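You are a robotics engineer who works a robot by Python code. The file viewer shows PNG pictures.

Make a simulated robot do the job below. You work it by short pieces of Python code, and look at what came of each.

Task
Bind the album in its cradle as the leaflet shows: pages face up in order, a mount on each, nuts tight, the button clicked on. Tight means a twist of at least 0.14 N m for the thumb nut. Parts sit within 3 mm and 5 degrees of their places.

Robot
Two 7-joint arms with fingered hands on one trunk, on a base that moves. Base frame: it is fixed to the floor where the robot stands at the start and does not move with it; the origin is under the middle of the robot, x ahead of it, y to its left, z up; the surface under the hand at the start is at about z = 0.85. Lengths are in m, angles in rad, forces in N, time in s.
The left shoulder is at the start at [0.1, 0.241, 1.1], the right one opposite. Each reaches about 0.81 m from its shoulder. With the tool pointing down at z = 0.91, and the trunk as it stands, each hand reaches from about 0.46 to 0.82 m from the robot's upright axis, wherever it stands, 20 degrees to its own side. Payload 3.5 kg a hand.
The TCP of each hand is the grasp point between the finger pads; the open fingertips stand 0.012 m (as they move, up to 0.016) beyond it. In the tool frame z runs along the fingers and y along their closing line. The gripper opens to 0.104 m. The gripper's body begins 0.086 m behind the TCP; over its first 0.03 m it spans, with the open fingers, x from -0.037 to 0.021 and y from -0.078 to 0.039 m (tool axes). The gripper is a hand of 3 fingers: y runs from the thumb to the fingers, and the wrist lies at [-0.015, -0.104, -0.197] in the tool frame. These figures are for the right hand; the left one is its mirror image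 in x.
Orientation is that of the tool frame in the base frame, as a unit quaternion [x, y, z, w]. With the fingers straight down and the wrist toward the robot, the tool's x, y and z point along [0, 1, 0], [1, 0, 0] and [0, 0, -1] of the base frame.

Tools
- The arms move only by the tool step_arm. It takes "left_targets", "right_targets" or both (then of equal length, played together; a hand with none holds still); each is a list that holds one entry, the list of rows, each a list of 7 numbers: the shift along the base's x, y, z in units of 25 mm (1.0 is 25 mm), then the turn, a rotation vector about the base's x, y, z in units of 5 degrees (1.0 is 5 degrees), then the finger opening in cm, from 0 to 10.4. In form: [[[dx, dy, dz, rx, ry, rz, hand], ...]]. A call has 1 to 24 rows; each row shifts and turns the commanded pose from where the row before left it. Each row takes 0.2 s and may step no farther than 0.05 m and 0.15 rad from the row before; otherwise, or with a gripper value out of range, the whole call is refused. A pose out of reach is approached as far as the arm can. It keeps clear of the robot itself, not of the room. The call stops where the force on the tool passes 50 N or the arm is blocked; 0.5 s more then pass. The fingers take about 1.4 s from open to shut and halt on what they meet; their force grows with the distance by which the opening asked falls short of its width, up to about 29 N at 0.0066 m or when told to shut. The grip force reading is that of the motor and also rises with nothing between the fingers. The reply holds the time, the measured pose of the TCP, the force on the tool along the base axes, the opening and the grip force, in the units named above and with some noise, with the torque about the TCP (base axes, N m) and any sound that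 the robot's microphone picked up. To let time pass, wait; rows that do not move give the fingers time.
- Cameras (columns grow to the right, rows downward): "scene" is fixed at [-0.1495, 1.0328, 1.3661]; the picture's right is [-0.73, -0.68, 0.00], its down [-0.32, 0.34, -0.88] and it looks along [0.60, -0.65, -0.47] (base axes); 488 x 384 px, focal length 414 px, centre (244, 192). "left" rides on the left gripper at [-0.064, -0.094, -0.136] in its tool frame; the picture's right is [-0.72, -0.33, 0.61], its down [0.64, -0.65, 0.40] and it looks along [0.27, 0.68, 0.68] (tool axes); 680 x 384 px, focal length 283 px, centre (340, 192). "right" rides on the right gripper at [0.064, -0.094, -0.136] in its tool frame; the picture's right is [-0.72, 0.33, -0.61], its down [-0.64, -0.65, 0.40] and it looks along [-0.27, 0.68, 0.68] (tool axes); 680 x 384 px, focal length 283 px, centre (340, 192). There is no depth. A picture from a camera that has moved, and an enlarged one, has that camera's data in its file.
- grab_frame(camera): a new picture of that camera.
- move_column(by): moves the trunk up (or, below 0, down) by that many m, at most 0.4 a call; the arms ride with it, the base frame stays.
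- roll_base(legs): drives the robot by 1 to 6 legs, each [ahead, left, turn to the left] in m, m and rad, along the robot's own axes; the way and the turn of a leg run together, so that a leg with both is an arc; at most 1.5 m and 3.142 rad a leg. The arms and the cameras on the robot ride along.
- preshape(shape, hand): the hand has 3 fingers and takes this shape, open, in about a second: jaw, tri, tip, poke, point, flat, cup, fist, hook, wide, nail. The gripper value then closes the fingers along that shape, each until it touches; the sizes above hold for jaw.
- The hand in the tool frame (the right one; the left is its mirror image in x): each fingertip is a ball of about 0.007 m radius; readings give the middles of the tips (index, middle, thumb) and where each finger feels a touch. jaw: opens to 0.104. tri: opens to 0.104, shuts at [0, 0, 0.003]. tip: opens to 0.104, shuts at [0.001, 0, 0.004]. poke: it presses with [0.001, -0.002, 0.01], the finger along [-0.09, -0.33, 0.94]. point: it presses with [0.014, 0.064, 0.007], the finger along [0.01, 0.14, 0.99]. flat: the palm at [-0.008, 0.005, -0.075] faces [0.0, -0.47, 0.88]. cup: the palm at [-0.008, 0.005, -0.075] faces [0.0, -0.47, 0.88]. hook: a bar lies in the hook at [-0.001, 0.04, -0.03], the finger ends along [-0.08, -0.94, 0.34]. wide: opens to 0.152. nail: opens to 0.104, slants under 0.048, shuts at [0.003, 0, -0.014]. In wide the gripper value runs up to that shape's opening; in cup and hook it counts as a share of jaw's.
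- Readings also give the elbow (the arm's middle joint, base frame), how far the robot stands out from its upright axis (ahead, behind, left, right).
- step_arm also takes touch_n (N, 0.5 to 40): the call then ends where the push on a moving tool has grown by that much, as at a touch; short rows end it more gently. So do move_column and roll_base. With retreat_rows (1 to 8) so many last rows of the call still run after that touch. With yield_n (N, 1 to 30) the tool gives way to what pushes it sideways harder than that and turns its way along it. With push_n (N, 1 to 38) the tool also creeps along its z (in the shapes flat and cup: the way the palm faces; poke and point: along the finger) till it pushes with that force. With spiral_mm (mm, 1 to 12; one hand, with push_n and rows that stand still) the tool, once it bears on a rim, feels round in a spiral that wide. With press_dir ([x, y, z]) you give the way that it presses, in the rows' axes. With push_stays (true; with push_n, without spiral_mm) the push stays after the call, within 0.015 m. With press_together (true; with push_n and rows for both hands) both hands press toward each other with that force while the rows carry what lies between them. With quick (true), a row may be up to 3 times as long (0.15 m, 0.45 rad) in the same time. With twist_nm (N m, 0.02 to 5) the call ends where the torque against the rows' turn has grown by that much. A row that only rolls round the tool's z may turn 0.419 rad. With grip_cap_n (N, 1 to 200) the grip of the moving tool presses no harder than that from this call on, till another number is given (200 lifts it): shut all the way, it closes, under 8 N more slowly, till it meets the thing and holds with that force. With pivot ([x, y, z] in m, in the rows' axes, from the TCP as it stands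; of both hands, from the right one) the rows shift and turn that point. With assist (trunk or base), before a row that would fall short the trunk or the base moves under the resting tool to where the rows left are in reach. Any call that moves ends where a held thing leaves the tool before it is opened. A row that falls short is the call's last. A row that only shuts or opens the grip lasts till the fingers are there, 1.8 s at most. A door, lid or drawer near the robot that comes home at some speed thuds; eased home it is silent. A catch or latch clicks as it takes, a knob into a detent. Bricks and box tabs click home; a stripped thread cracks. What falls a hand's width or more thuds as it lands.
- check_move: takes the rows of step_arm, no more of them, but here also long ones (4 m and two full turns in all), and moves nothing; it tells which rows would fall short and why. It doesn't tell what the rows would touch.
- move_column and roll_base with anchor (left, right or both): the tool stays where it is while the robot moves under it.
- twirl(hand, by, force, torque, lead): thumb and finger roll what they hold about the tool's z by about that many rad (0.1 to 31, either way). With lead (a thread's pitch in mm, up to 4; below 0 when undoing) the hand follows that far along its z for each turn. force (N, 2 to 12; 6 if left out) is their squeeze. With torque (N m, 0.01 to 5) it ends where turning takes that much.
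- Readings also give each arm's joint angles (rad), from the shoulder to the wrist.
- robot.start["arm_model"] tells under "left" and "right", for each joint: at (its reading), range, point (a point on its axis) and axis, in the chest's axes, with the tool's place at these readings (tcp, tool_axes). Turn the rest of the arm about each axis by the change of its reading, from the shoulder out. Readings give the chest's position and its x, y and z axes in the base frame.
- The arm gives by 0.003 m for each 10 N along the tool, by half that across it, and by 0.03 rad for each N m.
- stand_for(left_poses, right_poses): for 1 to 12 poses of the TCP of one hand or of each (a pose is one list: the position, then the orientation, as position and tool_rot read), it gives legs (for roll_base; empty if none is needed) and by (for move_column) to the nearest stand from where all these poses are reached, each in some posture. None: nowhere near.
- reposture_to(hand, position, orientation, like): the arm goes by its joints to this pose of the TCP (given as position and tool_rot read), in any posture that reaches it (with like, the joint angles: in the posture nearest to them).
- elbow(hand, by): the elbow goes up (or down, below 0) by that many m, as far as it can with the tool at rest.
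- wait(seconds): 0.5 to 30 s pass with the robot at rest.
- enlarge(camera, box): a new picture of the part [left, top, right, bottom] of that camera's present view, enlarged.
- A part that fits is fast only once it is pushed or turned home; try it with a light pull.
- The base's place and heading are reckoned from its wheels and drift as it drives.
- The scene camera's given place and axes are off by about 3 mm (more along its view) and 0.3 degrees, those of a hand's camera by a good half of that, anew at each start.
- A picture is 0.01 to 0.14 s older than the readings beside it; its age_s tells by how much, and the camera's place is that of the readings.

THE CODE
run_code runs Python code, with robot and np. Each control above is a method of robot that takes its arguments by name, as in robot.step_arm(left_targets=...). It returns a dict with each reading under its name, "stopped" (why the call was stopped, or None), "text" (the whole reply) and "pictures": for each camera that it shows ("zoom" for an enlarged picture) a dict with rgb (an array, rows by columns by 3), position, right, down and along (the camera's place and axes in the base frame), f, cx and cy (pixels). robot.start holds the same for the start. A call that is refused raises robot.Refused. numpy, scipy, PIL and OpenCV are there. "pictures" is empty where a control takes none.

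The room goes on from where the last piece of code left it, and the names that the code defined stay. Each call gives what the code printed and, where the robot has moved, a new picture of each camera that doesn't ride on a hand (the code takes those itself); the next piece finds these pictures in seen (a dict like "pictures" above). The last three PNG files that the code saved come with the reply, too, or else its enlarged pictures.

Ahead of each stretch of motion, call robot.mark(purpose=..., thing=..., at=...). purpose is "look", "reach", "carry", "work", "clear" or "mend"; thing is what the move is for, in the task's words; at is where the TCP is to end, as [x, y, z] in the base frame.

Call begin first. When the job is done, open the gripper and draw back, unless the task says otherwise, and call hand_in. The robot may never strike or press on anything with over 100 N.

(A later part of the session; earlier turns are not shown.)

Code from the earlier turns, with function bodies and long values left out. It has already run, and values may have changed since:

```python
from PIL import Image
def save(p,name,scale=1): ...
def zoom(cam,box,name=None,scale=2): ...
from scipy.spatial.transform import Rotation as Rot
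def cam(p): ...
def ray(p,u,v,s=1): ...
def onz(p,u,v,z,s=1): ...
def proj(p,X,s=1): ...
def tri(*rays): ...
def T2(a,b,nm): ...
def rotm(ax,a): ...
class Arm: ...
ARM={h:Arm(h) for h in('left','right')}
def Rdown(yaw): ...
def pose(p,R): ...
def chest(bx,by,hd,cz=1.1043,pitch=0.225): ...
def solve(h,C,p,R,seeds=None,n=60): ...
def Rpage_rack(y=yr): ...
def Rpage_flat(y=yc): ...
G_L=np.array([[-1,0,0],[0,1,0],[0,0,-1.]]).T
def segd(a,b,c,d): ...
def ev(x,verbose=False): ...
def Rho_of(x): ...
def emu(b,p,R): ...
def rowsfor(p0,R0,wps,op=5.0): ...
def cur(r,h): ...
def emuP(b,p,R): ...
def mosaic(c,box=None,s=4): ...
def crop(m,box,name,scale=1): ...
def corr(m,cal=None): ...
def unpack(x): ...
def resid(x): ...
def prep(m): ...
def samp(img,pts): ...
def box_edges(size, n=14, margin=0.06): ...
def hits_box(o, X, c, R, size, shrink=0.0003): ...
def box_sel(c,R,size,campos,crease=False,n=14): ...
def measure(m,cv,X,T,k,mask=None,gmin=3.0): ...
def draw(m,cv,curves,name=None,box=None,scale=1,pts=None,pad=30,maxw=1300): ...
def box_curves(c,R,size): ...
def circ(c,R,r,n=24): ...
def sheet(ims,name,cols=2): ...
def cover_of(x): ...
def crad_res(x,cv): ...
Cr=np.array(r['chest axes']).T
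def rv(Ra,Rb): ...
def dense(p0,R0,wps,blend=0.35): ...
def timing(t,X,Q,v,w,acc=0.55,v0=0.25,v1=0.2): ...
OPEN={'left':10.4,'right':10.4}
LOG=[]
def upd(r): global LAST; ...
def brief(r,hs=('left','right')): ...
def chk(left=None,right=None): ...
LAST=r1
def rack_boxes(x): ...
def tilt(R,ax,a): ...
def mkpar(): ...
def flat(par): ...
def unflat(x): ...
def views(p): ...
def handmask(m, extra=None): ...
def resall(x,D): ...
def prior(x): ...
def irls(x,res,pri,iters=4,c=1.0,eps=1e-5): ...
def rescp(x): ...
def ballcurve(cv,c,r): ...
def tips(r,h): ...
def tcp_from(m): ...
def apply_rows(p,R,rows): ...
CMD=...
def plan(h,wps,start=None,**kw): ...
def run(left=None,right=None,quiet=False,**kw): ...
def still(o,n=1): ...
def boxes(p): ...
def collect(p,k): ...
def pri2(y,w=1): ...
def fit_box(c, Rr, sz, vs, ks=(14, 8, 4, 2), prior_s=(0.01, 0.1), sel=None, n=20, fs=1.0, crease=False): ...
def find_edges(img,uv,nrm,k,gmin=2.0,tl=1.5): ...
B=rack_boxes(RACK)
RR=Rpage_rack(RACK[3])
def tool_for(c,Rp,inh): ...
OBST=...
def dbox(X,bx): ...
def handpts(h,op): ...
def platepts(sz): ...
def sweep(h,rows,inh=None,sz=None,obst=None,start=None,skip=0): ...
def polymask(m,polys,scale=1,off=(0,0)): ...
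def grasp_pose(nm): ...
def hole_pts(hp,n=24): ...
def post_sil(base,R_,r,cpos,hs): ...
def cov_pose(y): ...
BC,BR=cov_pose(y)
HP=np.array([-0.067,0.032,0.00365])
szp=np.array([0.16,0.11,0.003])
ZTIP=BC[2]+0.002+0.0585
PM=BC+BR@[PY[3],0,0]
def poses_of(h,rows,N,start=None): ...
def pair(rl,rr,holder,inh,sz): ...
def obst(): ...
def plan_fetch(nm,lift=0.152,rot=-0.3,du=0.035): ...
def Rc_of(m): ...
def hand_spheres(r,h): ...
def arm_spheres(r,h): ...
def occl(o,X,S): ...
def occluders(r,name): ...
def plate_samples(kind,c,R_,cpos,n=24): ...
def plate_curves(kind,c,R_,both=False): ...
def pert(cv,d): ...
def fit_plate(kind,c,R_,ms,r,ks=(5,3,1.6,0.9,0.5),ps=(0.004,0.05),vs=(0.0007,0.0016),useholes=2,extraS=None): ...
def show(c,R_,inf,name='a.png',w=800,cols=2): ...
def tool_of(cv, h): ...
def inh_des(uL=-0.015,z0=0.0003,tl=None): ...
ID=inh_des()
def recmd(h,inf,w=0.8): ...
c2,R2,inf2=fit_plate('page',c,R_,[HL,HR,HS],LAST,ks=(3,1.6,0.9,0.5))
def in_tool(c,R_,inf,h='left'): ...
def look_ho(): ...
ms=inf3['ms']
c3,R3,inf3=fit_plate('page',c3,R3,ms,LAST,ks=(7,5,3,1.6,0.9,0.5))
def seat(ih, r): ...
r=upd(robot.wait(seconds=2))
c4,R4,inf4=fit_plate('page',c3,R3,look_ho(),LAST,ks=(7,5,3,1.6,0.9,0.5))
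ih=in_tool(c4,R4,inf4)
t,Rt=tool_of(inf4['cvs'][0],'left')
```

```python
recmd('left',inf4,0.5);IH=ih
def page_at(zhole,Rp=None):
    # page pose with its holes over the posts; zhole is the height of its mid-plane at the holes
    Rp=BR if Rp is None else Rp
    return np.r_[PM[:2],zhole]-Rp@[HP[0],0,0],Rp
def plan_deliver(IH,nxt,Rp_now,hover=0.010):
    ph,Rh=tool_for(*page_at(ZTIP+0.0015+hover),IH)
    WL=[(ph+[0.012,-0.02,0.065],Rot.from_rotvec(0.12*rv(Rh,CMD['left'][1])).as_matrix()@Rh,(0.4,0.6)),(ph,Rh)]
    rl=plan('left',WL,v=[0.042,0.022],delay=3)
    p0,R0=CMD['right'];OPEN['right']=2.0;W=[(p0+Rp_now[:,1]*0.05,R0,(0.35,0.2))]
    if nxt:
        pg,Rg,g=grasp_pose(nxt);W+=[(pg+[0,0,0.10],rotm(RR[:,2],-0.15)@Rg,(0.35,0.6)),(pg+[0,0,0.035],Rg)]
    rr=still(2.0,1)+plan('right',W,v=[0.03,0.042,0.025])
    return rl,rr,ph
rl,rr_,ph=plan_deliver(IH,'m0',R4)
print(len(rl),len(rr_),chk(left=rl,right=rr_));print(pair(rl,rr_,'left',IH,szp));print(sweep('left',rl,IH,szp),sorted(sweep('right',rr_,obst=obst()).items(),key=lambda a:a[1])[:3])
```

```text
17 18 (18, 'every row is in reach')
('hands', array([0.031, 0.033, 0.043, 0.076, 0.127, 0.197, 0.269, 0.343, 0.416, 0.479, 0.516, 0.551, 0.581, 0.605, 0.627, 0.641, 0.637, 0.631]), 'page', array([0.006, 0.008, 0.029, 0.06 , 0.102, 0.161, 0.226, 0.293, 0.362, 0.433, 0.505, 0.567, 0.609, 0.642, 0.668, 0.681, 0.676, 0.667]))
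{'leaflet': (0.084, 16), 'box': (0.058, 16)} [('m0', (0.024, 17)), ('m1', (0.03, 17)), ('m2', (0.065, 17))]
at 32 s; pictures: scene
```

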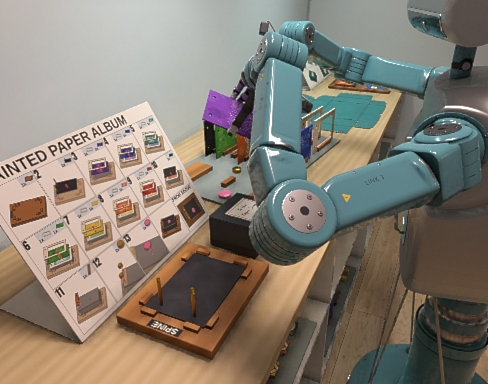

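```python
def capture(): 
    Image.new('RGB',(8,8)).save('z.png')
r=run(right=still(2.0))
c5,R5,inf5=fit_plate('page',c4,R4,look_ho(),LAST,ks=(7,5,3,1.6,0.9,0.5))
ih=in_tool(c5,R5,inf5);print('released',(ih[0]-ID[0])*1000,np.degrees(rv(ID[1],ih[1])),inf5['stats'],seat(ih,LAST),LAST.get('left_touch'))
s_=seat(ih,LAST)
if s_.max()<2.8 and min(a[2] for a in inf5['stats'])>0.85:
    IH=ih;rl,rr_,ph=plan_deliver(IH,'m0',R5);rl=rl[1:];rr_=rr_[1:]
    robot.mark(purpose='carry',thing='purple page',at=list(map(float,ph)))
    r=run(left=rl,right=rr_);print(r['left_fingertips'])
    def look_cr(): return [mosaic('left',[170,0,680,384],4),mosaic('scene',[122,192,300,384],4)]
    p_,R_=CMD['left'];ms=look_cr()
    c6,R6,inf6=fit_plate('page',p_+R_@IH[0],R_@IH[1],ms,LAST,ks=(9,6,4,2.5,1.6,0.9,0.5))
    ih=in_tool(c6,R6,inf6);print('hover',(ih[0]-ID[0])*1000,np.degrees(rv(ID[1],ih[1])),inf6['stats'],seat(ih,LAST),inf6['dv'],inf6['sd']*1000)
    def hole_err(c,R_):
        H=np.array([c+R_@[HP[0],s*HP[1],0] for s in(1,-1)]);Pp=np.array([PM+BR@[0,s*HP[1],0] for s in(1,-1)]);e=(H-Pp)@BR;e[:,2]=H[:,2]-ZTIP
        return np.round(e*1000,2)
    print(hole_err(c6,R6),np.degrees(BR.T@rv(BR,R6)))
    show(c6,R6,inf6)
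```

```text
err right [-0.3 -0.2  0.3] [ 0.02 -0.21  0.01]
t=33.2 stopped=None
 right p=[0.4249, 0.3551, 1.0934] F=[0.1, 0.1, 0.3] M=[-0.01, -0.01, -0.03] op=0.0221 gf=0.0 q=[1.84, 0.25, -1.19, 1.61, 1.71, -1.23, 2.3]
   right_mean force=[-0.05, 0.15, -0.62]
   right joints allow a turn about the tool's z of=[1.571, -3.665] 
 right joints allow a turn about the tool's z of: [1.571, -3.665]
released [-2.8604 -0.251   3.5033] [-0.1807  3.985  -1.4683] [(64, 0.16, 0.94), (104, 0.21, 0.95), (87, 0.18, 0.99)] [0.5 0.2 2.1] [[-0.0066, 0.0556, 0.0021], [0.0105, 0.0538, 0.0037], [0.0, -0.0542, 0.0018]]
  err left [ 0.2 -1.4 -1.5] [-0.01 -0.4   0.  ]
  err right [-1.2 -0.5 -0.5] [ 0.26 -0.22  0.13]
t=37.0 stopped=None
 left p=[0.299, 0.6852, 0.9479] F=[-0.2, 0.6, 0.0] M=[0.0, 0.0, -0.01] op=0.1054 gf=8.2 q=[1.19, 1.87, -0.95, 2.07, 1.51, -0.91, 0.37]
   left_touch=[[-0.0064, 0.0561, 0.0041], [0.0117, 0.0542, 0.0032], [0.0002, -0.0539, 0.003]]
   left joints allow a turn about the tool's z of=[1.92, -1.222]
 right p=[0.536, -0.1234, 1.0009] F=[0.4, 0.0, 0.6] M=[0.03, -0.03, 0.0] op=0.0214 gf=0.0 q=[1.74, 1.46, -1.14, 2.23, 1.31, -1.44, 0.84]
   right joints allow a turn about the tool's z of=[2.443, -3.491] 
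 left joints allow a turn about the tool's z of: [1.92, -1.222]
right joints allow a turn about the tool's z of: [2.443, -3.491]
[[-0.006, 0.0603, 0.002], [0.0111, 0.0614, 0.0026], [-0.001, -0.0602, 0.0019]]
hover [-1.8552  0.3855  6.9022] [-0.0028 12.8334 -1.2877] [(73, 0.17, 1.0), (130, 0.26, 0.94)] [ 2.5 -0.6  1.7] [[-0.89  1.51 -1.09  0.21 -0.46  0.06]
 [ 0.   -0.    0.   -0.   -0.   -0.  ]] [0.3819 0.3094 0.364  1.1667 1.1554 1.2255]
[[-0.23  0.19 16.43]
 [-0.52  0.19 16.33]] [ 0.1094  8.6882 -0.2494]
at 37 s; pictures: scene, a.png
```

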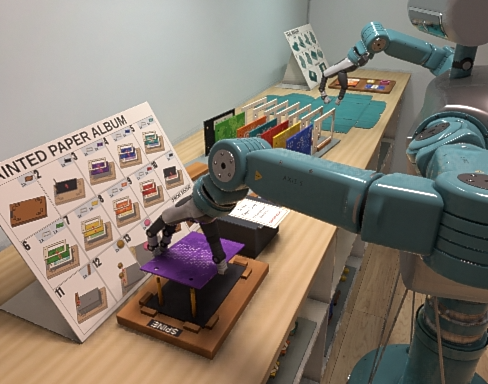

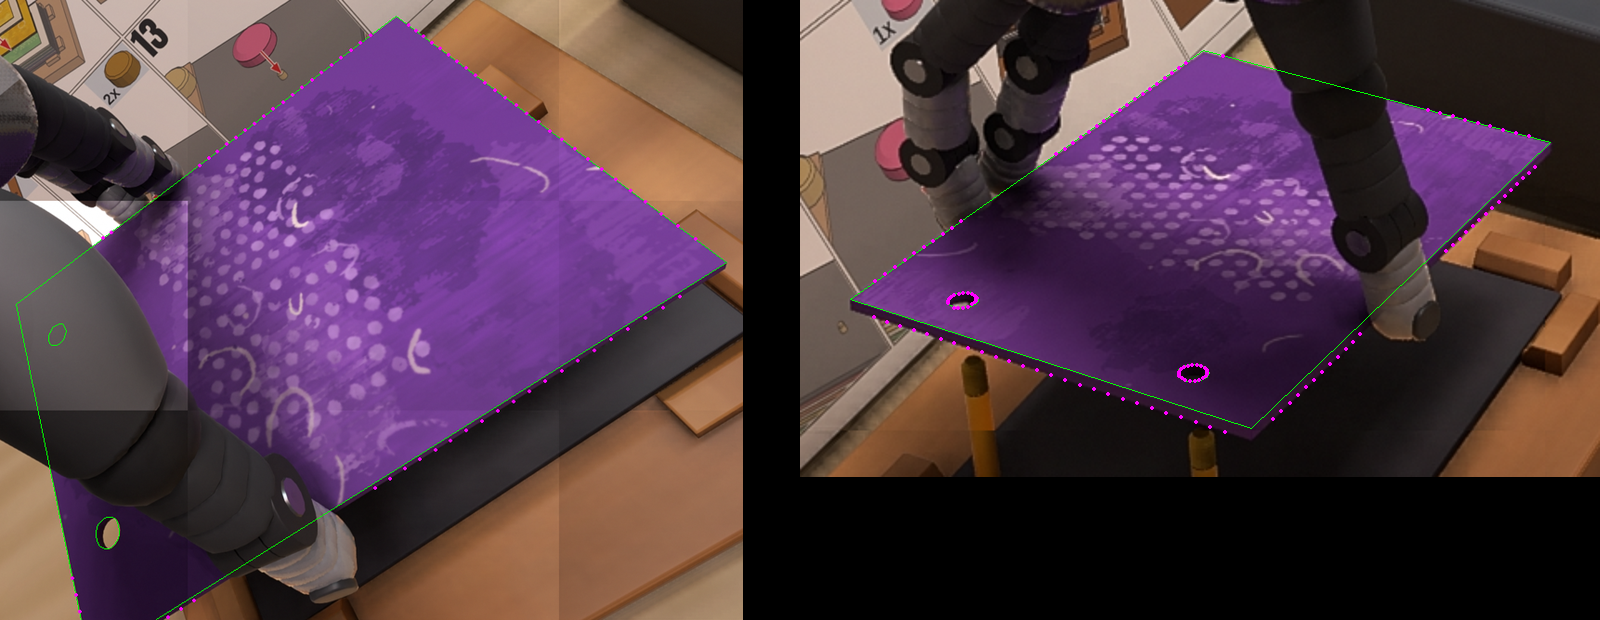

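```python
d=BR@[0.0001,-0.0002,0]
rows=[list(map(float,np.r_[(d+[0,0,-0.008])/0.025,0,0,0,9.8]))]+[[0,0,-0.007/0.025,0,0,0,9.8]]*3
r=run(left=rows);print(r['left_fingertips'])
ms=look_cr()
c7,R7,inf7=fit_plate('page',c6+[0,0,-0.030],rotm(BR[:,1],0.03)@R6,ms,LAST,ks=(9,6,4,2.5,1.6,0.9,0.5),useholes=0)
ih=in_tool(c7,R7,inf7);print((ih[0]-ID[0])*1000,np.degrees(rv(ID[1],ih[1])),inf7['stats'],seat(ih,LAST))
print(hole_err(c7,R7),np.degrees(BR.T@rv(BR,R7)))
show(c7,R7,inf7)
```

```text
(cmd reset) left [-0.1066 -1.7479 19.3294] [-0.0092 -0.4017  0.0042]
t=38.0 stopped=stopped in row 3 (left hand): the held thing left the tool; the commanded pose is now the measured one
 left p=[0.2985, 0.6847, 0.9397] F=[-0.4, 0.0, -0.1] M=[-0.01, 0.02, -0.01] op=0.0962 gf=0.0 q=[1.18, 1.87, -0.97, 2.08, 1.49, -0.88, 0.38]
   left joints allow a turn about the tool's z of=[1.92, -1.222] 
 left joints allow a turn about the tool's z of: [1.92, -1.222]
stopped in row 3 (left hand): the held thing left the tool; the commanded pose is now the measured one
[[-0.0057, 0.0561, 0.0045], [0.0111, 0.0561, 0.0044], [0.0006, -0.0561, 0.0033]]
[-0.2624 -5.3949 19.291 ] [-7.914  13.2348 -3.5171] [(40, 1.04, 0.5), (47, 0.83, 0.6)] [ 3.9  1.4 19.2]
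[[-2.26 -6.44  0.63]
 [-1.15 -5.77 -8.58]] [8.181  9.1237 1.6543]
at 38 s; pictures: scene, a.png
```

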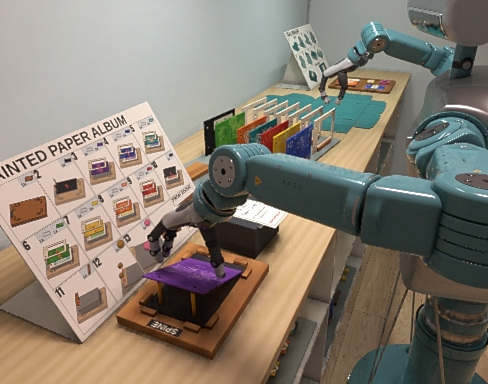

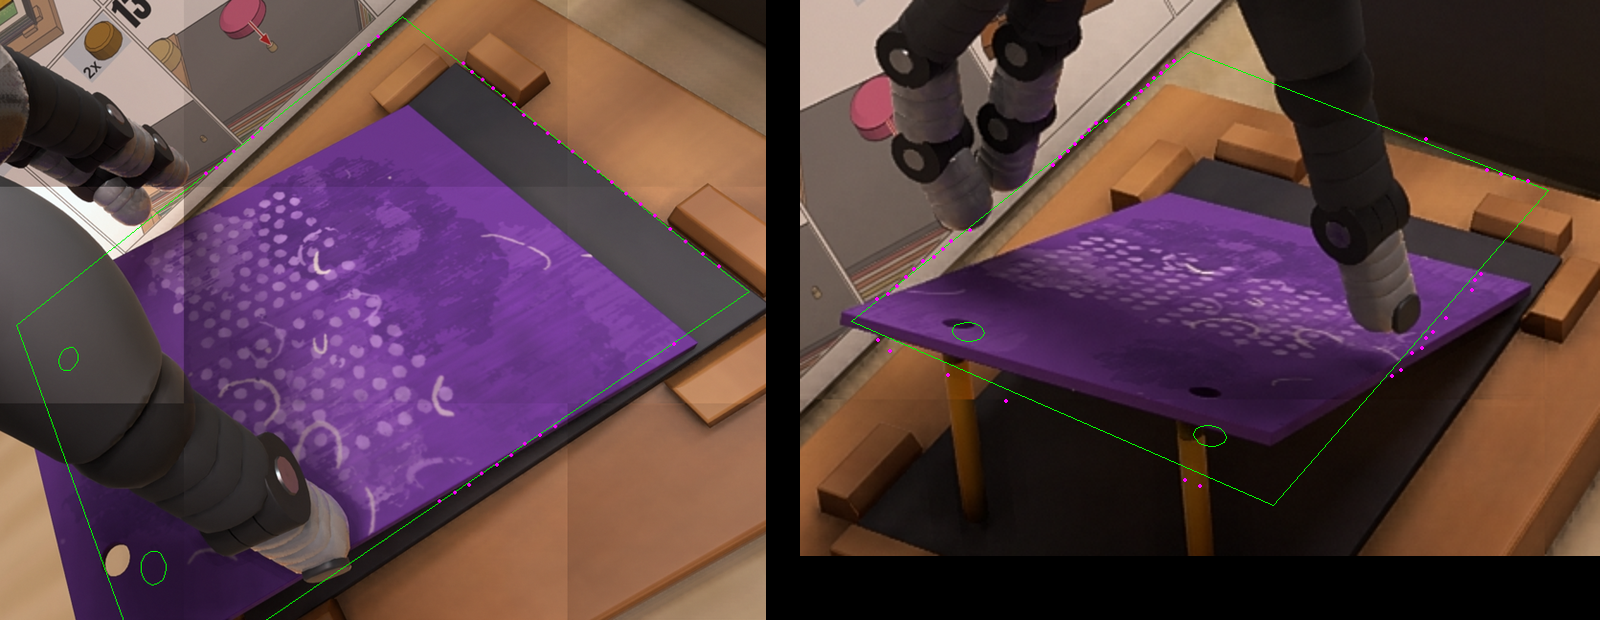

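```python
ang=np.radians(23);Rg_=rotm(BR[:,1],ang)@BR
fore=BC+BR@[0.082-0.022,0,0.002];cg=fore-Rg_[:,0]*0.08+Rg_[:,2]*0.0015
c8,R8,inf8=fit_plate('page',cg,Rg_,ms,LAST,ks=(9,6,4,2.5,1.6,0.9,0.5),ps=(0.01,0.1))
print(inf8['stats'],BR.T@(c8-BC)*1000,hole_err(c8,R8),np.degrees(BR.T@rv(BR,R8)),inf8['dv'])
t,Rt=tool_of(inf8['cvs'][0],'left');print('tool',t,'cmd',CMD['left'][0])
show(c8,R8,inf8)
```

```text
[(85, 0.06, 0.99), (158, 0.14, 0.97)] [-9.2345 -3.0439 36.2659] [[-4.39 -5.78  4.06]
 [-1.58 -5.72  3.98]] [-0.4813 24.9385  2.4936] [[-0.26  0.72 -0.21  0.92 -0.37 -0.4 ]
 [ 0.   -0.    0.   -0.   -0.   -0.  ]]
tool [0.2986 0.686  0.9387] cmd [0.2985 0.6847 0.9397]
at 38 s; pictures: a.png
```

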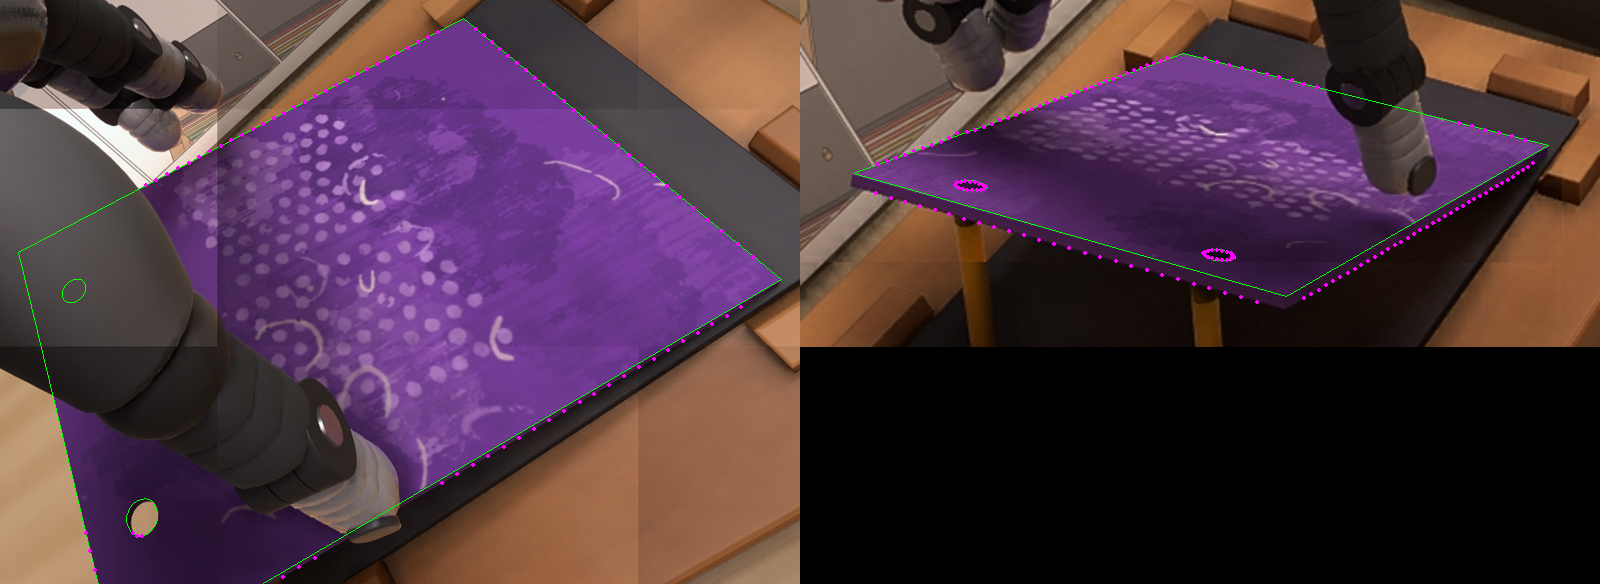

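```python
def inh_des(ucom=0.0003,z0=-0.0009,tl=np.radians(7),tx=np.radians(1),xt=0.0014):
    Rp=rotm([1,0,0],tx)@rotm([0,1,0],-tl)@G_L.T
    return np.array([xt,0.0004,z0+xt*np.tan(tl)])-Rp@[ucom,0,0],Rp
ID=inh_des();print(ID[0],ID[1].T)
recmd('left',inf8,0.7)
pL,RL=tool_for(c8,R8,ID)
OPEN['left']=12.6
rl=still(12.6)+plan('left',[(pL+R8[:,2]*0.021,Rot.from_rotvec(0.75*rv(CMD['left'][1],RL)).as_matrix()@CMD['left'][1],(0.3,0.5)),(pL,RL)],v=0.010,w=0.1)+still(12.6)
print(chk(left=rl),sweep('left',rl,obst={**OBST,'page':(c8,R8,szp)}),pL)
robot.mark(purpose='mend',thing='purple page',at=list(map(float,pL)))
r=run(left=rl)
def look_cr(): return [mosaic('left',[170,0,680,384],4),mosaic('scene',[122,192,300,384],4)]
c9,R9,inf9=fit_plate('page',c8,R8,look_cr(),LAST,ks=(5,3,1.6,0.9,0.5))
ih=in_tool(c9,R9,inf9);print((ih[0]-ID[0])*1000,np.degrees(rv(ID[1],ih[1])),inf9['stats'],(c9-c8)*1000,inf9['dv'])
show(c9,R9,inf9)
```

```text
[ 0.0017  0.0004 -0.0007] [[-0.9925  0.0021 -0.1219]
 [ 0.      0.9998  0.0175]
 [ 0.1219  0.0173 -0.9924]]
(9, 'every row is in reach') {'leaflet': (0.055, 7), 'box': (0.034, 8), 'page': (0.006, 6)} [0.2981 0.6763 0.9094]
  err left [-1.4 -0.7  0.3] [-0.23 -0.29  0.13]
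t=40.8 stopped=None
 left p=[0.2967, 0.6756, 0.9097] F=[-0.7, 0.5, -1.1] M=[0.05, 0.03, -0.03] op=0.1268 gf=0.1 q=[1.01, 1.64, -0.89, 2.38, 0.68, -1.42, 0.8]
   left joints allow a turn about the tool's z of=[4.014, -0.698] 
 left joints allow a turn about the tool's z of: [4.014, -0.698]
[ 0.1695  1.2418 -0.8798] [0.0433 0.3441 0.324 ] [(72, 0.07, 0.99), (146, 0.16, 0.99)] [-0.1232  0.2134  0.2125] [[-1.27  0.35 -1.23 -0.86  0.34  0.85]
 [ 0.   -0.    0.   -0.   -0.    0.  ]]
at 41 s; pictures: scene, a.png
```

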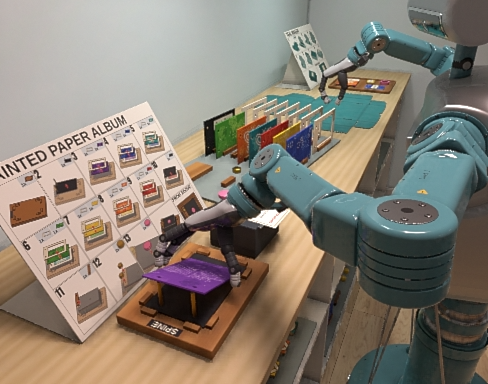

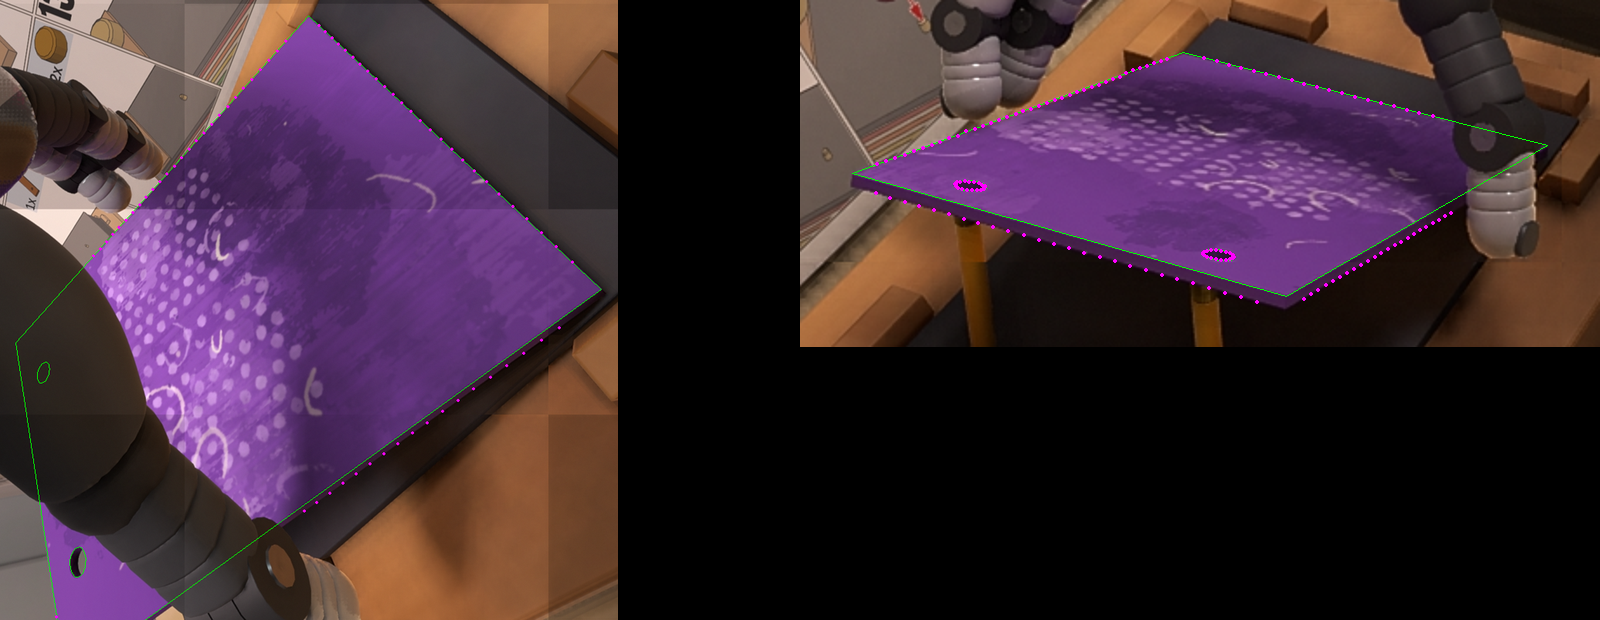

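```python
r=run(left=still(9.8),grip_cap_n=15);print(r['left_fingertips'])
def zs(ih,r=None):
    # page mid-plane z in the tool frame at index, middle, thumb (mm)
    n=ih[1][:,2];return np.round([(ih[0]@n-x*n[0]-y*n[1])/n[2]*1000 for x,y in((-0.006,0.055),(0.011,0.055),(0.0003,-0.055))],1)
c10,R10,inf10=fit_plate('page',c9,R9,look_cr(),LAST,ks=(5,3,1.6,0.9,0.5))
ih=in_tool(c10,R10,inf10);print((ih[0]-ID[0])*1000,np.degrees(rv(ID[1],ih[1])),inf10['stats'],(c10-c9)*1000,zs(ih),zs(ID))
show(c10,R10,inf10)
```

```text
err left [-1.1 -2.6  2.1] [-0.16 -0.57 -0.03]
t=42.1 stopped=None
 left p=[0.297, 0.6737, 0.9115] F=[-0.5, -1.3, 4.5] M=[0.02, -0.17, -0.05] op=0.0979 gf=14.8 q=[1.01, 1.64, -0.89, 2.38, 0.69, -1.42, 0.8]
   left_mean force=[0.3, -0.79, 1.86]
   left_touch=[[-0.0058, 0.0547, 0.0005], [0.0109, 0.0548, 0.0022], [-0.0005, -0.0544, -0.0025]]
   left joints allow a turn about the tool's z of=[4.014, -0.698] 
 left joints allow a turn about the tool's z of: [4.014, -0.698]
[[-0.0063, 0.0602, 0.0023], [0.0112, 0.0605, 0.0026], [-0.0004, -0.061, 0.0013]]
[ 0.0739 -1.356   0.8997] [ 0.7347  0.4465 -0.0787] [(66, 0.09, 0.98), (132, 0.16, 0.98)] [-1.8706 -0.971  -0.2382] [ 1.   3.  -1.6] [-0.7  1.4 -1.8]
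at 42 s; pictures: scene, a.png
```

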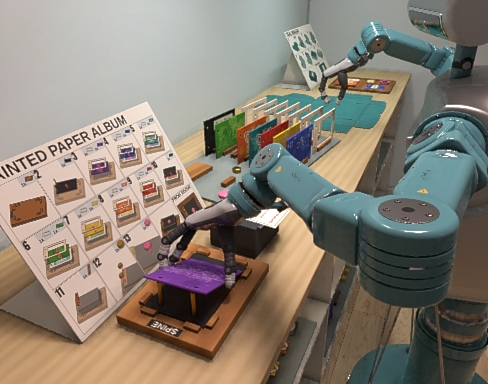

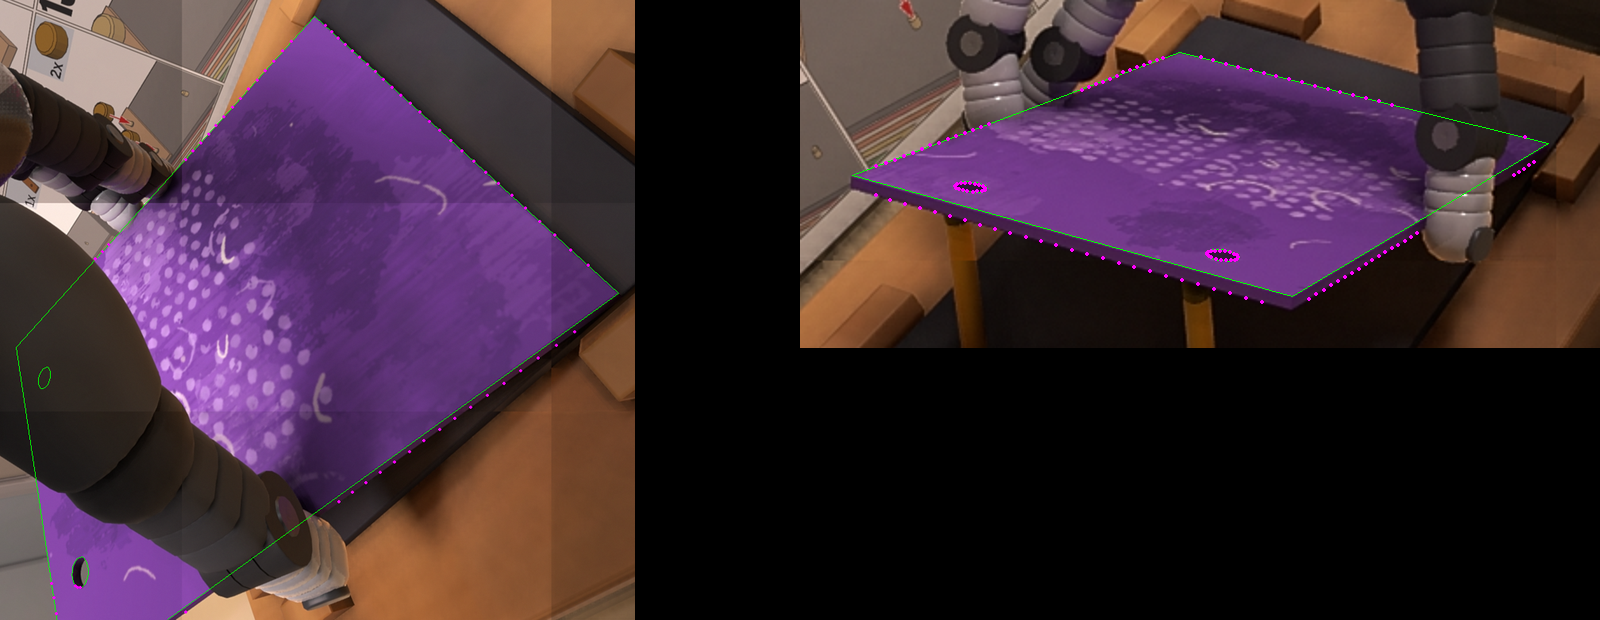

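```python
IH=ih
def plan_pivot(IH,c1,R1,n,lift=0.0,o=9.8):
    # move the held page to (c1,R1), turning about the middle between its holes
    p0,R0=CMD['left'];Rp0=R0@IH[1];h0=p0+R0@IH[0]+Rp0@[HP[0],0,0];h1=c1+R1@[HP[0],0,0];rows=[];pp,Rr=p0,R0
    for i in range(1,n+1):
        s=i/n;s=0.5*s+0.5*(3*s*s-2*s**3);Rp=Rot.from_rotvec(s*rv(Rp0,R1)).as_matrix()@Rp0;h=h0+(h1-h0)*s+[0,0,lift*np.sin(np.pi*min(1,i/n))**0.7 if i<n else 0]
        p_,R_=tool_for(h-Rp@[HP[0],0,0],Rp,IH);rows+=rowsfor(pp,Rr,[(p_,R_)],o);pp,Rr=p_,R_
    return rows
t,Rt=tool_of(inf10['cvs'][0],'left');print((t-CMD['left'][0])*1000)
CMD['left']=(CMD['left'][0]+[-0.001,-0.0005,0.0005],CMD['left'][1])
rl=plan_pivot(IH,*page_at(ZTIP+0.0075),5,lift=0.007)
print(np.round(rl,2),chk(left=rl))
r=run(left=rl);print(r['left_fingertips'])
def meas_cr(kind,IH,ks=(9,6,4,2.5,1.6,0.9,0.5),**kw):
    p_,R_=cur(LAST,'left');c,R_,inf=fit_plate(kind,p_+R_@IH[0],R_@IH[1],look_cr(),LAST,ks=ks,**kw)
    ih=in_tool(c,R_,inf);t,Rt=tool_of(inf['cvs'][0],'left')
    print('seat',zs(ih),'com x',round(ih[0][0]*1000,1),inf['stats'],'tool-cmd',np.round((t-CMD['left'][0])*1000,1),'\n holes',hole_err(c,R_).tolist(),'tilt',np.round(np.degrees(BR.T@rv(BR,R_)),2))
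    return c,R_,inf,ih
c11,R11,inf11,ih=meas_cr('page',IH);show(c11,R11,inf11)
```

```text
[-0.5366 -0.8084  0.7416]
[[ 0.06 -0.08  0.38 -0.72 -0.27 -0.09  9.8 ]
 [ 0.08 -0.1   0.37 -1.07 -0.4  -0.13  9.8 ]
 [ 0.08 -0.08  0.33 -1.18 -0.44 -0.14  9.8 ]
 [ 0.06 -0.04  0.22 -1.07 -0.4  -0.13  9.8 ]
 [ 0.04 -0.01  0.01 -0.72 -0.27 -0.09  9.8 ]] (5, 'every row is in reach')
  (cmd reset) left [ -4.2798   2.4613 -12.918 ] [13.6836  5.4485  1.5425]
t=43.3 stopped=stopped in row 4 (left hand): the held thing left the tool; the commanded pose is now the measured one
 left p=[0.301, 0.6706, 0.9297] F=[-0.7, -0.2, -0.2] M=[-0.01, -0.03, -0.01] op=0.0974 gf=0.1 q=[1.06, 1.74, -0.84, 2.33, 0.94, -1.23, 0.74]
   left joints allow a turn about the tool's z of=[3.665, -0.873] 
 left joints allow a turn about the tool's z of: [3.665, -0.873]
stopped in row 4 (left hand): the held thing left the tool; the commanded pose is now the measured one
[[-0.0057, 0.0563, 0.0048], [0.0109, 0.0556, 0.0042], [0.0006, -0.056, 0.002]]
seat [4.6 6.8 4.7] com x 4.7 [(44, 0.18, 0.77), (99, 0.45, 0.78)] tool-cmd [0.6 0.4 1.2] 
 holes [[-6.77, -3.32, 8.55], [-6.28, -3.32, 8.15]] tilt [ 0.3  13.91  0.48]
at 43 s; pictures: scene, a.png
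```

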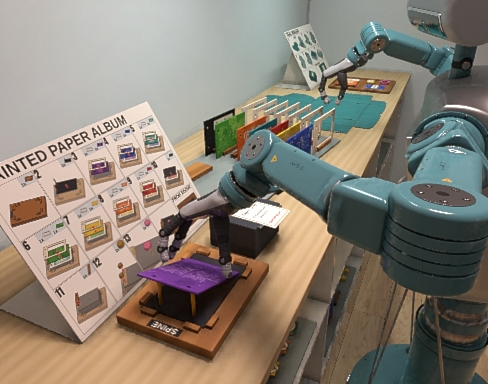

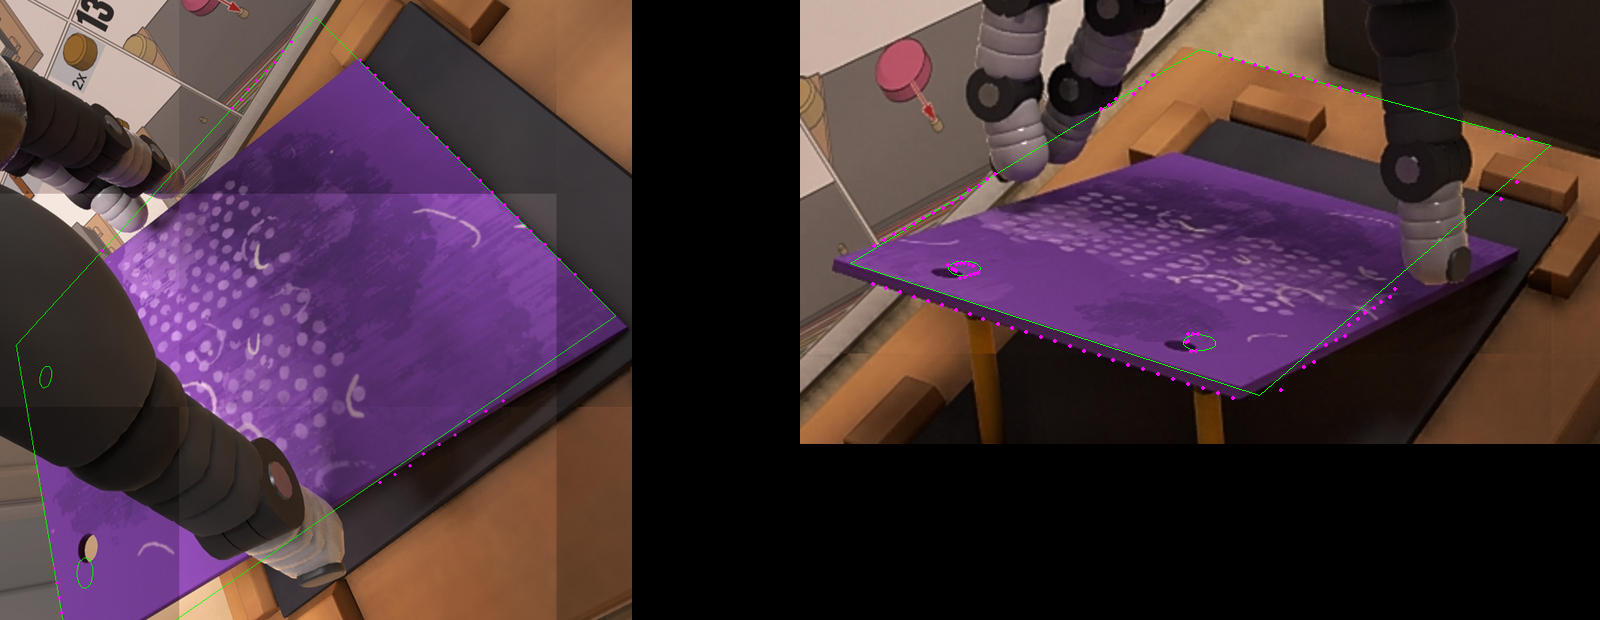

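```python
ms=inf11['ms']
ang=np.radians(25.5);Rg_=rotm(BR[:,1],ang)@BR
fore=BC+BR@[0.082-0.028,0,0.002];cg=fore-Rg_[:,0]*0.08+Rg_[:,2]*0.0015
c12,R12,inf12=fit_plate('page',cg,Rg_,ms,LAST,ks=(9,6,4,2.5,1.6,0.9,0.5),ps=(0.01,0.1))
print(inf12['stats'],BR.T@(c12-BC)*1000,hole_err(c12,R12),np.degrees(BR.T@rv(BR,R12)))
show(c12,R12,inf12)
def G_P(psi):   # left pinch: thumb on the face, pointing across the page, turned psi toward the fore edge
    z=np.array([np.sin(psi),np.cos(psi),0]);y=np.array([0,0,-1.]);return np.c_[np.cross(y,z),y,z]
C=(np.array(LAST['chest position']),np.array(LAST['chest axes']).T)
seeds=[np.array(LAST['left_joint angles']),np.array([-0.5,0.8,0.3,2.1,0.5,-0.3,0.0]),np.array([-0.3,1.2,0.5,2.1,1.5,-0.5,-1.0])]
for psi in(0,15,30,45):
    for z in(0.945,0.91):
        Rp=rotm(BR[:,1],-np.radians(6))@BR;c_,_=page_at(z,Rp);pt=c_+Rp@[-0.01,-0.05,0];Rt=Rp@G_P(np.radians(psi))
        b=solve('left',C,pt,Rt,seeds=seeds);pts=C[0]+ARM['left'].fk(b[1],True)[2]@C[1].T
        p0,R0=CMD['left'];rw=rowsfor(p0,R0,[(pt-Rt[:,2]*0.06+[0,0,0.06],Rt),(pt,Rt)],3)
        print(psi,z,np.round(b[1],2),round(b[2],4),round(b[3],2),'elbow',pts[3],'wrist',pts[5],chk(left=rw)[1])
mm=mosaic('right',[0,0,510,384],4);MRm=mm;cm=corr(mm)
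draw(mm,cm,sum([plate_curves('mount',*B[k][:2]) for k in('m0','m1','m2')],[]),'b.png',box=[0,0,2040,1536],scale=0.65)
```

```text
[(69, 0.11, 0.99), (157, 0.16, 0.99)] [-12.9279   2.6816  37.121 ] [[-6.81  2.21  5.24]
 [-6.32  2.21  5.24]] [-0.0955 25.2858  0.4347]
0 0.945 [-0.77  0.68  1.16  2.5   1.21 -0.97 -2.93] 0.0 0.01 elbow [-0.1913  0.5287  0.9743] wrist [0.0667 0.5996 1.0565] left hand would fall short: row 1, 2 (row 1: joint 4 at its end (1 is at the shoulder); short by 0.107 m and 2.217 rad; another posture of the arm reaches the last pose; with assist the robot looks for a place from which the rows are in reach)
0 0.91 [-0.9   0.7   1.05  2.47  1.1  -0.77 -2.91] 0.0 0.05 elbow [-0.203   0.5288  0.9971] wrist [0.0667 0.5996 1.0215] left hand would fall short: row 1, 2 (row 1: joint 4 at its end (1 is at the shoulder); short by 0.093 m and 2.217 rad; another posture of the arm reaches the last pose; with assist the robot looks for a place from which the rows are in reach)
15 0.945 [-0.45  0.58  1.15  2.32 -1.63  1.28 -0.3 ] 0.0 0.2 elbow [-0.1492  0.5172  0.9102] wrist [0.0536 0.6492 1.051 ] left hand would fall short: row 1, 2 (row 1: joint 4 at its end (1 is at the shoulder); short by 0.11 m and 2.426 rad; another posture of the arm reaches the last pose; with assist the robot looks for a place from which the rows are in reach)
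15 0.91 [ 0.5   2.24 -1.33  2.28 -1.78 -0.5   0.26] 0.0 0.23 elbow [-0.0673  0.6049  1.2646] wrist [0.0536 0.6492 1.016 ] left hand would fall short: row 1, 2 (row 1: joint 4 at its end (1 is at the shoulder); short by 0.096 m and 2.426 rad; another posture of the arm reaches the last pose; with assist the robot looks for a place from which the rows are in reach)
30 0.945 [-0.47  0.69  1.15  2.11 -1.37  1.34 -0.64] 0.0 0.41 elbow [-0.1447  0.5424  0.9279] wrist [0.0539 0.7005 1.0459] every row is in reach
30 0.91 [-0.46  0.63  1.07  2.07 -1.41  1.3  -0.73] 0.0 0.44 elbow [-0.1467  0.5291  0.9176] wrist [0.0539 0.7005 1.0109] every row is in reach
45 0.945 [-0.49  0.83  1.1   1.88 -1.15  1.43 -0.95] 0.0 0.57 elbow [-0.1333  0.5754  0.9549] wrist [0.0675 0.7501 1.0414] every row is in reach
45 0.91 [-0.48  0.8   1.02  1.85 -1.18  1.39 -1.03] 0.0 0.61 elbow [-0.1353  0.5669  0.9458] wrist [0.0675 0.7501 1.0064] every row is in reach
at 43 s; pictures: scene, a.png, b.png
```

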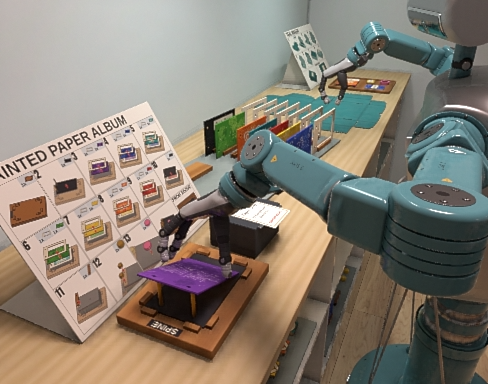

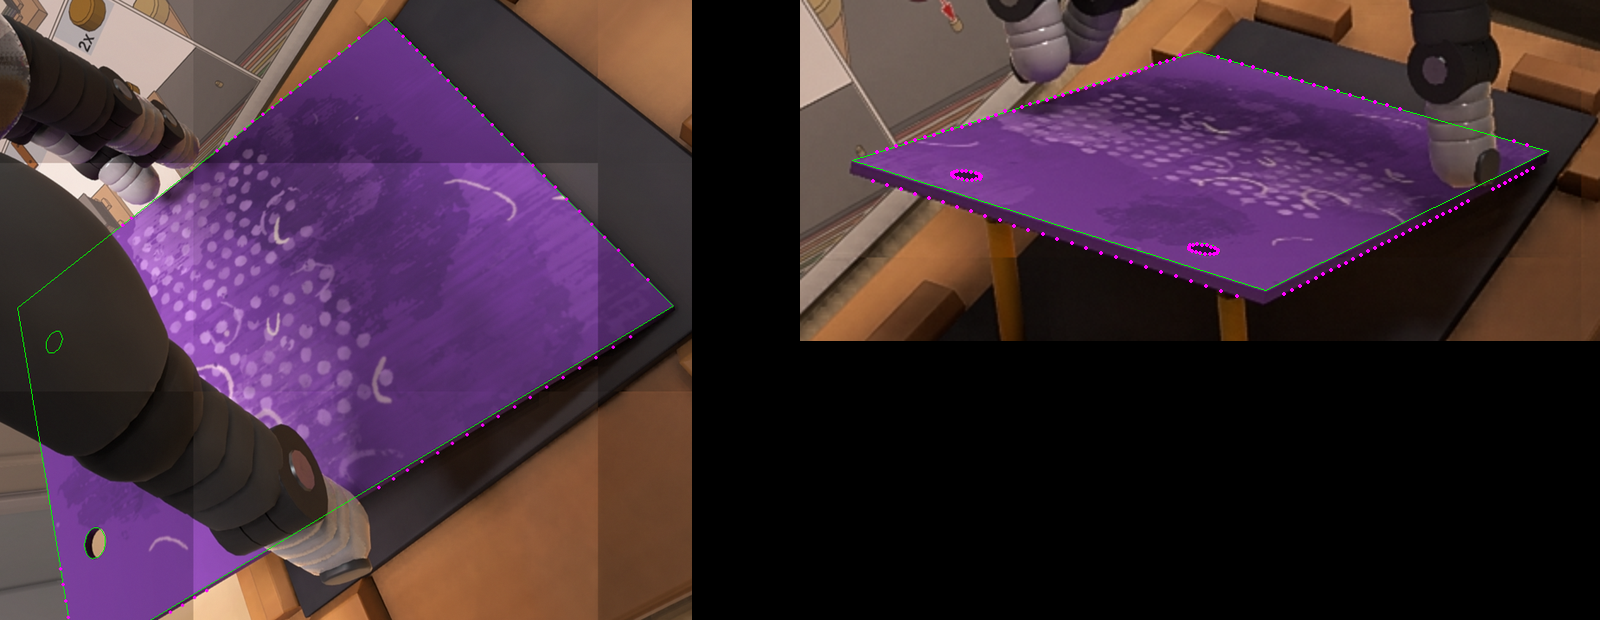

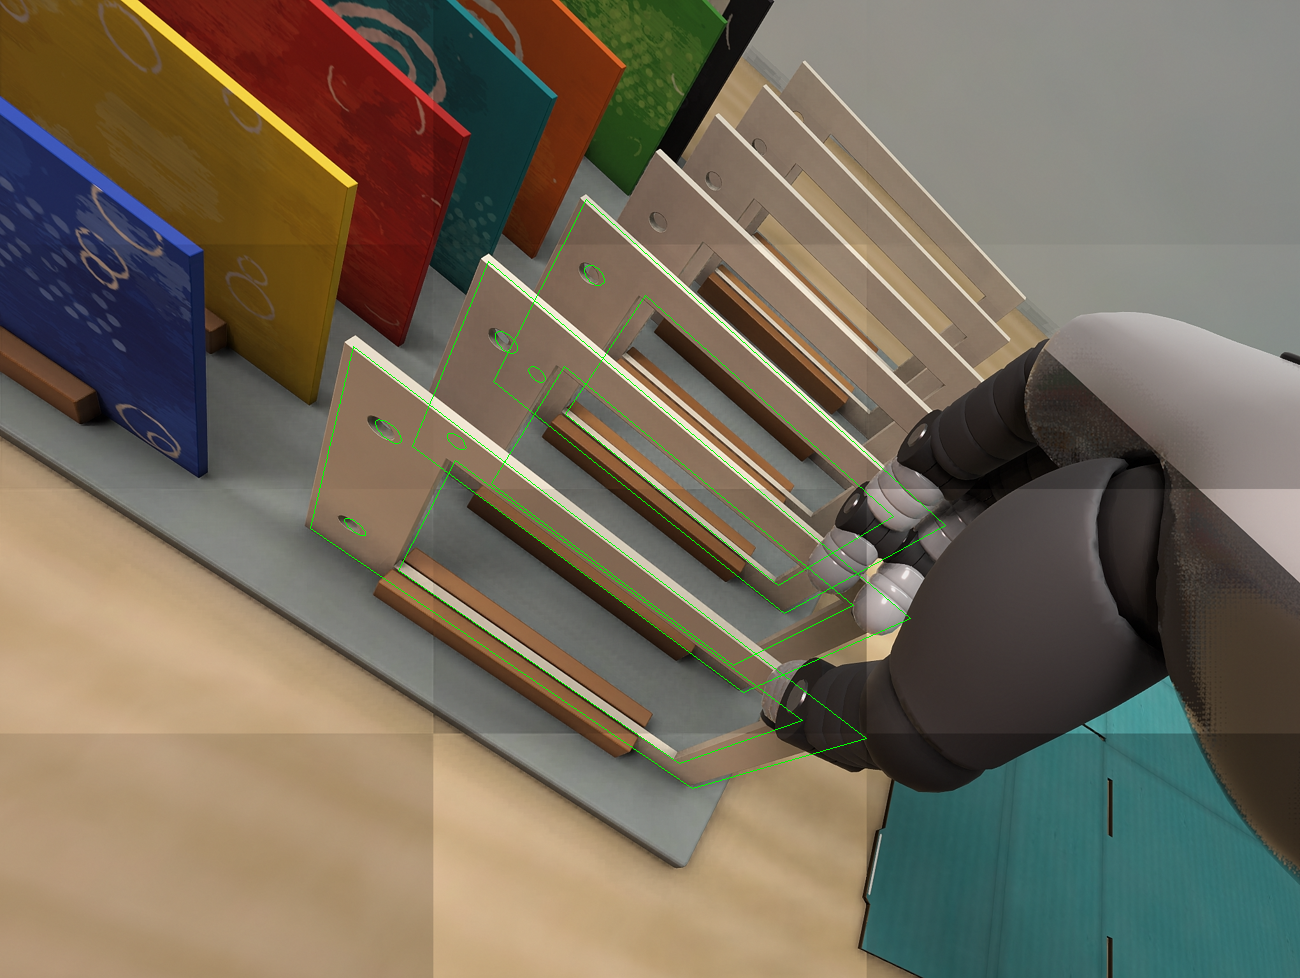

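```python
def jac(A,q):
    x,Rc,pts,axs=A.fk(q,True);return np.vstack([np.cross(axs,x-pts).T,0.3*axs.T]),pts
def nullv(A,q):
    J,_=jac(A,q);return np.linalg.svd(J)[2][-1]
def selfmotion(h,q,steps=40,ds=0.05):
    A=ARM[h];p_,R_=A.fk(q);out=[(0,q)]
    for sg in(1,-1):
        qq=q.copy();v0=nullv(A,q);el=jac(A,q+1e-3*v0)[1][3]-jac(A,q)[1][3];v0=v0*np.sign((Cr@el)[2])*sg
        for i in range(steps):
            v=nullv(A,qq);v*=np.sign(v@v0);v0=v;qq=qq+ds*v
            for k in range(2):
                x,Rc=A.fk(qq);J,_=jac(A,qq);qq=qq+np.linalg.pinv(J)@np.r_[p_-x,0.3*rv(Rc,R_)]
            out.append((sg*(i+1)*ds,qq.copy()))
    out.sort(key=lambda a:a[0]);return np.array([o[0] for o in out]),np.array([o[1] for o in out])
byt={l['time']:l for l in LOG}
for h,ts in(('left',[12.5,19.6,22.8,27.7,37.0,40.8]),('right',[4.3,22.8,27.7,37.0])):
    A=ARM[h];mid=A.rng.mean(1);half=(A.rng[:,1]-A.rng[:,0])/2
    for t in ts:
        q=np.array(byt[t][h+'_joint angles']);s,Q=selfmotion(h,q,25);u=(Q-mid)/half
        def lm(cst):
            i=25
            while 0<i<50 and min(cst[i-1],cst[i+1])<cst[i]: i+=-1 if cst[i-1]<cst[i+1] else 1
            return round(s[i],2)
        man=np.array([-np.linalg.det(jac(A,x)[0]@jac(A,x)[0].T) for x in Q])
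        print(h,t,np.round(q,2),'u2',lm((u**2).sum(1)),'u4',lm((u**4).sum(1)),'u6',lm((u**6).sum(1)),'q2',lm(((Q-mid)**2).sum(1)),'man',lm(man),'elbow z',byt[t][h+'_elbow'][2])
```

```text
left 12.5 [ 1.54  0.09 -0.99  0.93  0.66 -1.29  0.6 ] u2 -0.3 u4 0.4 u6 0.55 q2 -1.0 man -0.55 elbow z 1.0399
left 19.6 [ 1.12  1.86 -1.07  2.11  1.34 -0.75  0.51] u2 0.4 u4 0.15 u6 0.0 q2 0.55 man -1.15 elbow z 1.1497
left 22.8 [ 1.17  1.87 -0.86  2.09  1.52 -0.98  0.42] u2 0.25 u4 0.0 u6 -0.1 q2 0.35 man -1.25 elbow z 1.1538
left 27.7 [ 1.58  1.07 -0.58  2.14  1.62 -1.28 -0.24] u2 -0.1 u4 0.25 u6 0.4 q2 -0.3 man 1.0 elbow z 1.0934
left 37.0 [ 1.19  1.87 -0.95  2.07  1.51 -0.91  0.37] u2 0.3 u4 0.0 u6 -0.1 q2 0.4 man -1.25 elbow z 1.1554
left 40.8 [ 1.01  1.64 -0.89  2.38  0.68 -1.42  0.8 ] u2 0.5 u4 0.95 u6 1.1 q2 0.6 man -1.0 elbow z 1.1125
right 4.3 [ 1.99  0.55 -1.51  1.34  1.2  -1.35  0.89] u2 -1.05 u4 -0.3 u6 -0.05 q2 -1.25 man -1.25 elbow z 1.1559
right 22.8 [ 1.9   0.56 -1.53  1.4   1.12 -1.29  0.97] u2 -1.05 u4 -0.3 u6 -0.1 q2 -1.25 man -1.25 elbow z 1.1274
right 27.7 [ 1.84  0.25 -1.19  1.61  1.71 -1.23  2.3 ] u2 -0.25 u4 0.05 u6 0.15 q2 -1.25 man -0.55 elbow z 1.1265
right 37.0 [ 1.74  1.46 -1.14  2.23  1.31 -1.44  0.84] u2 -1.0 u4 -0.35 u6 0.0 q2 -1.15 man 0.55 elbow z 1.1122
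at 43 s; pictures: none, as the robot has not moved
```

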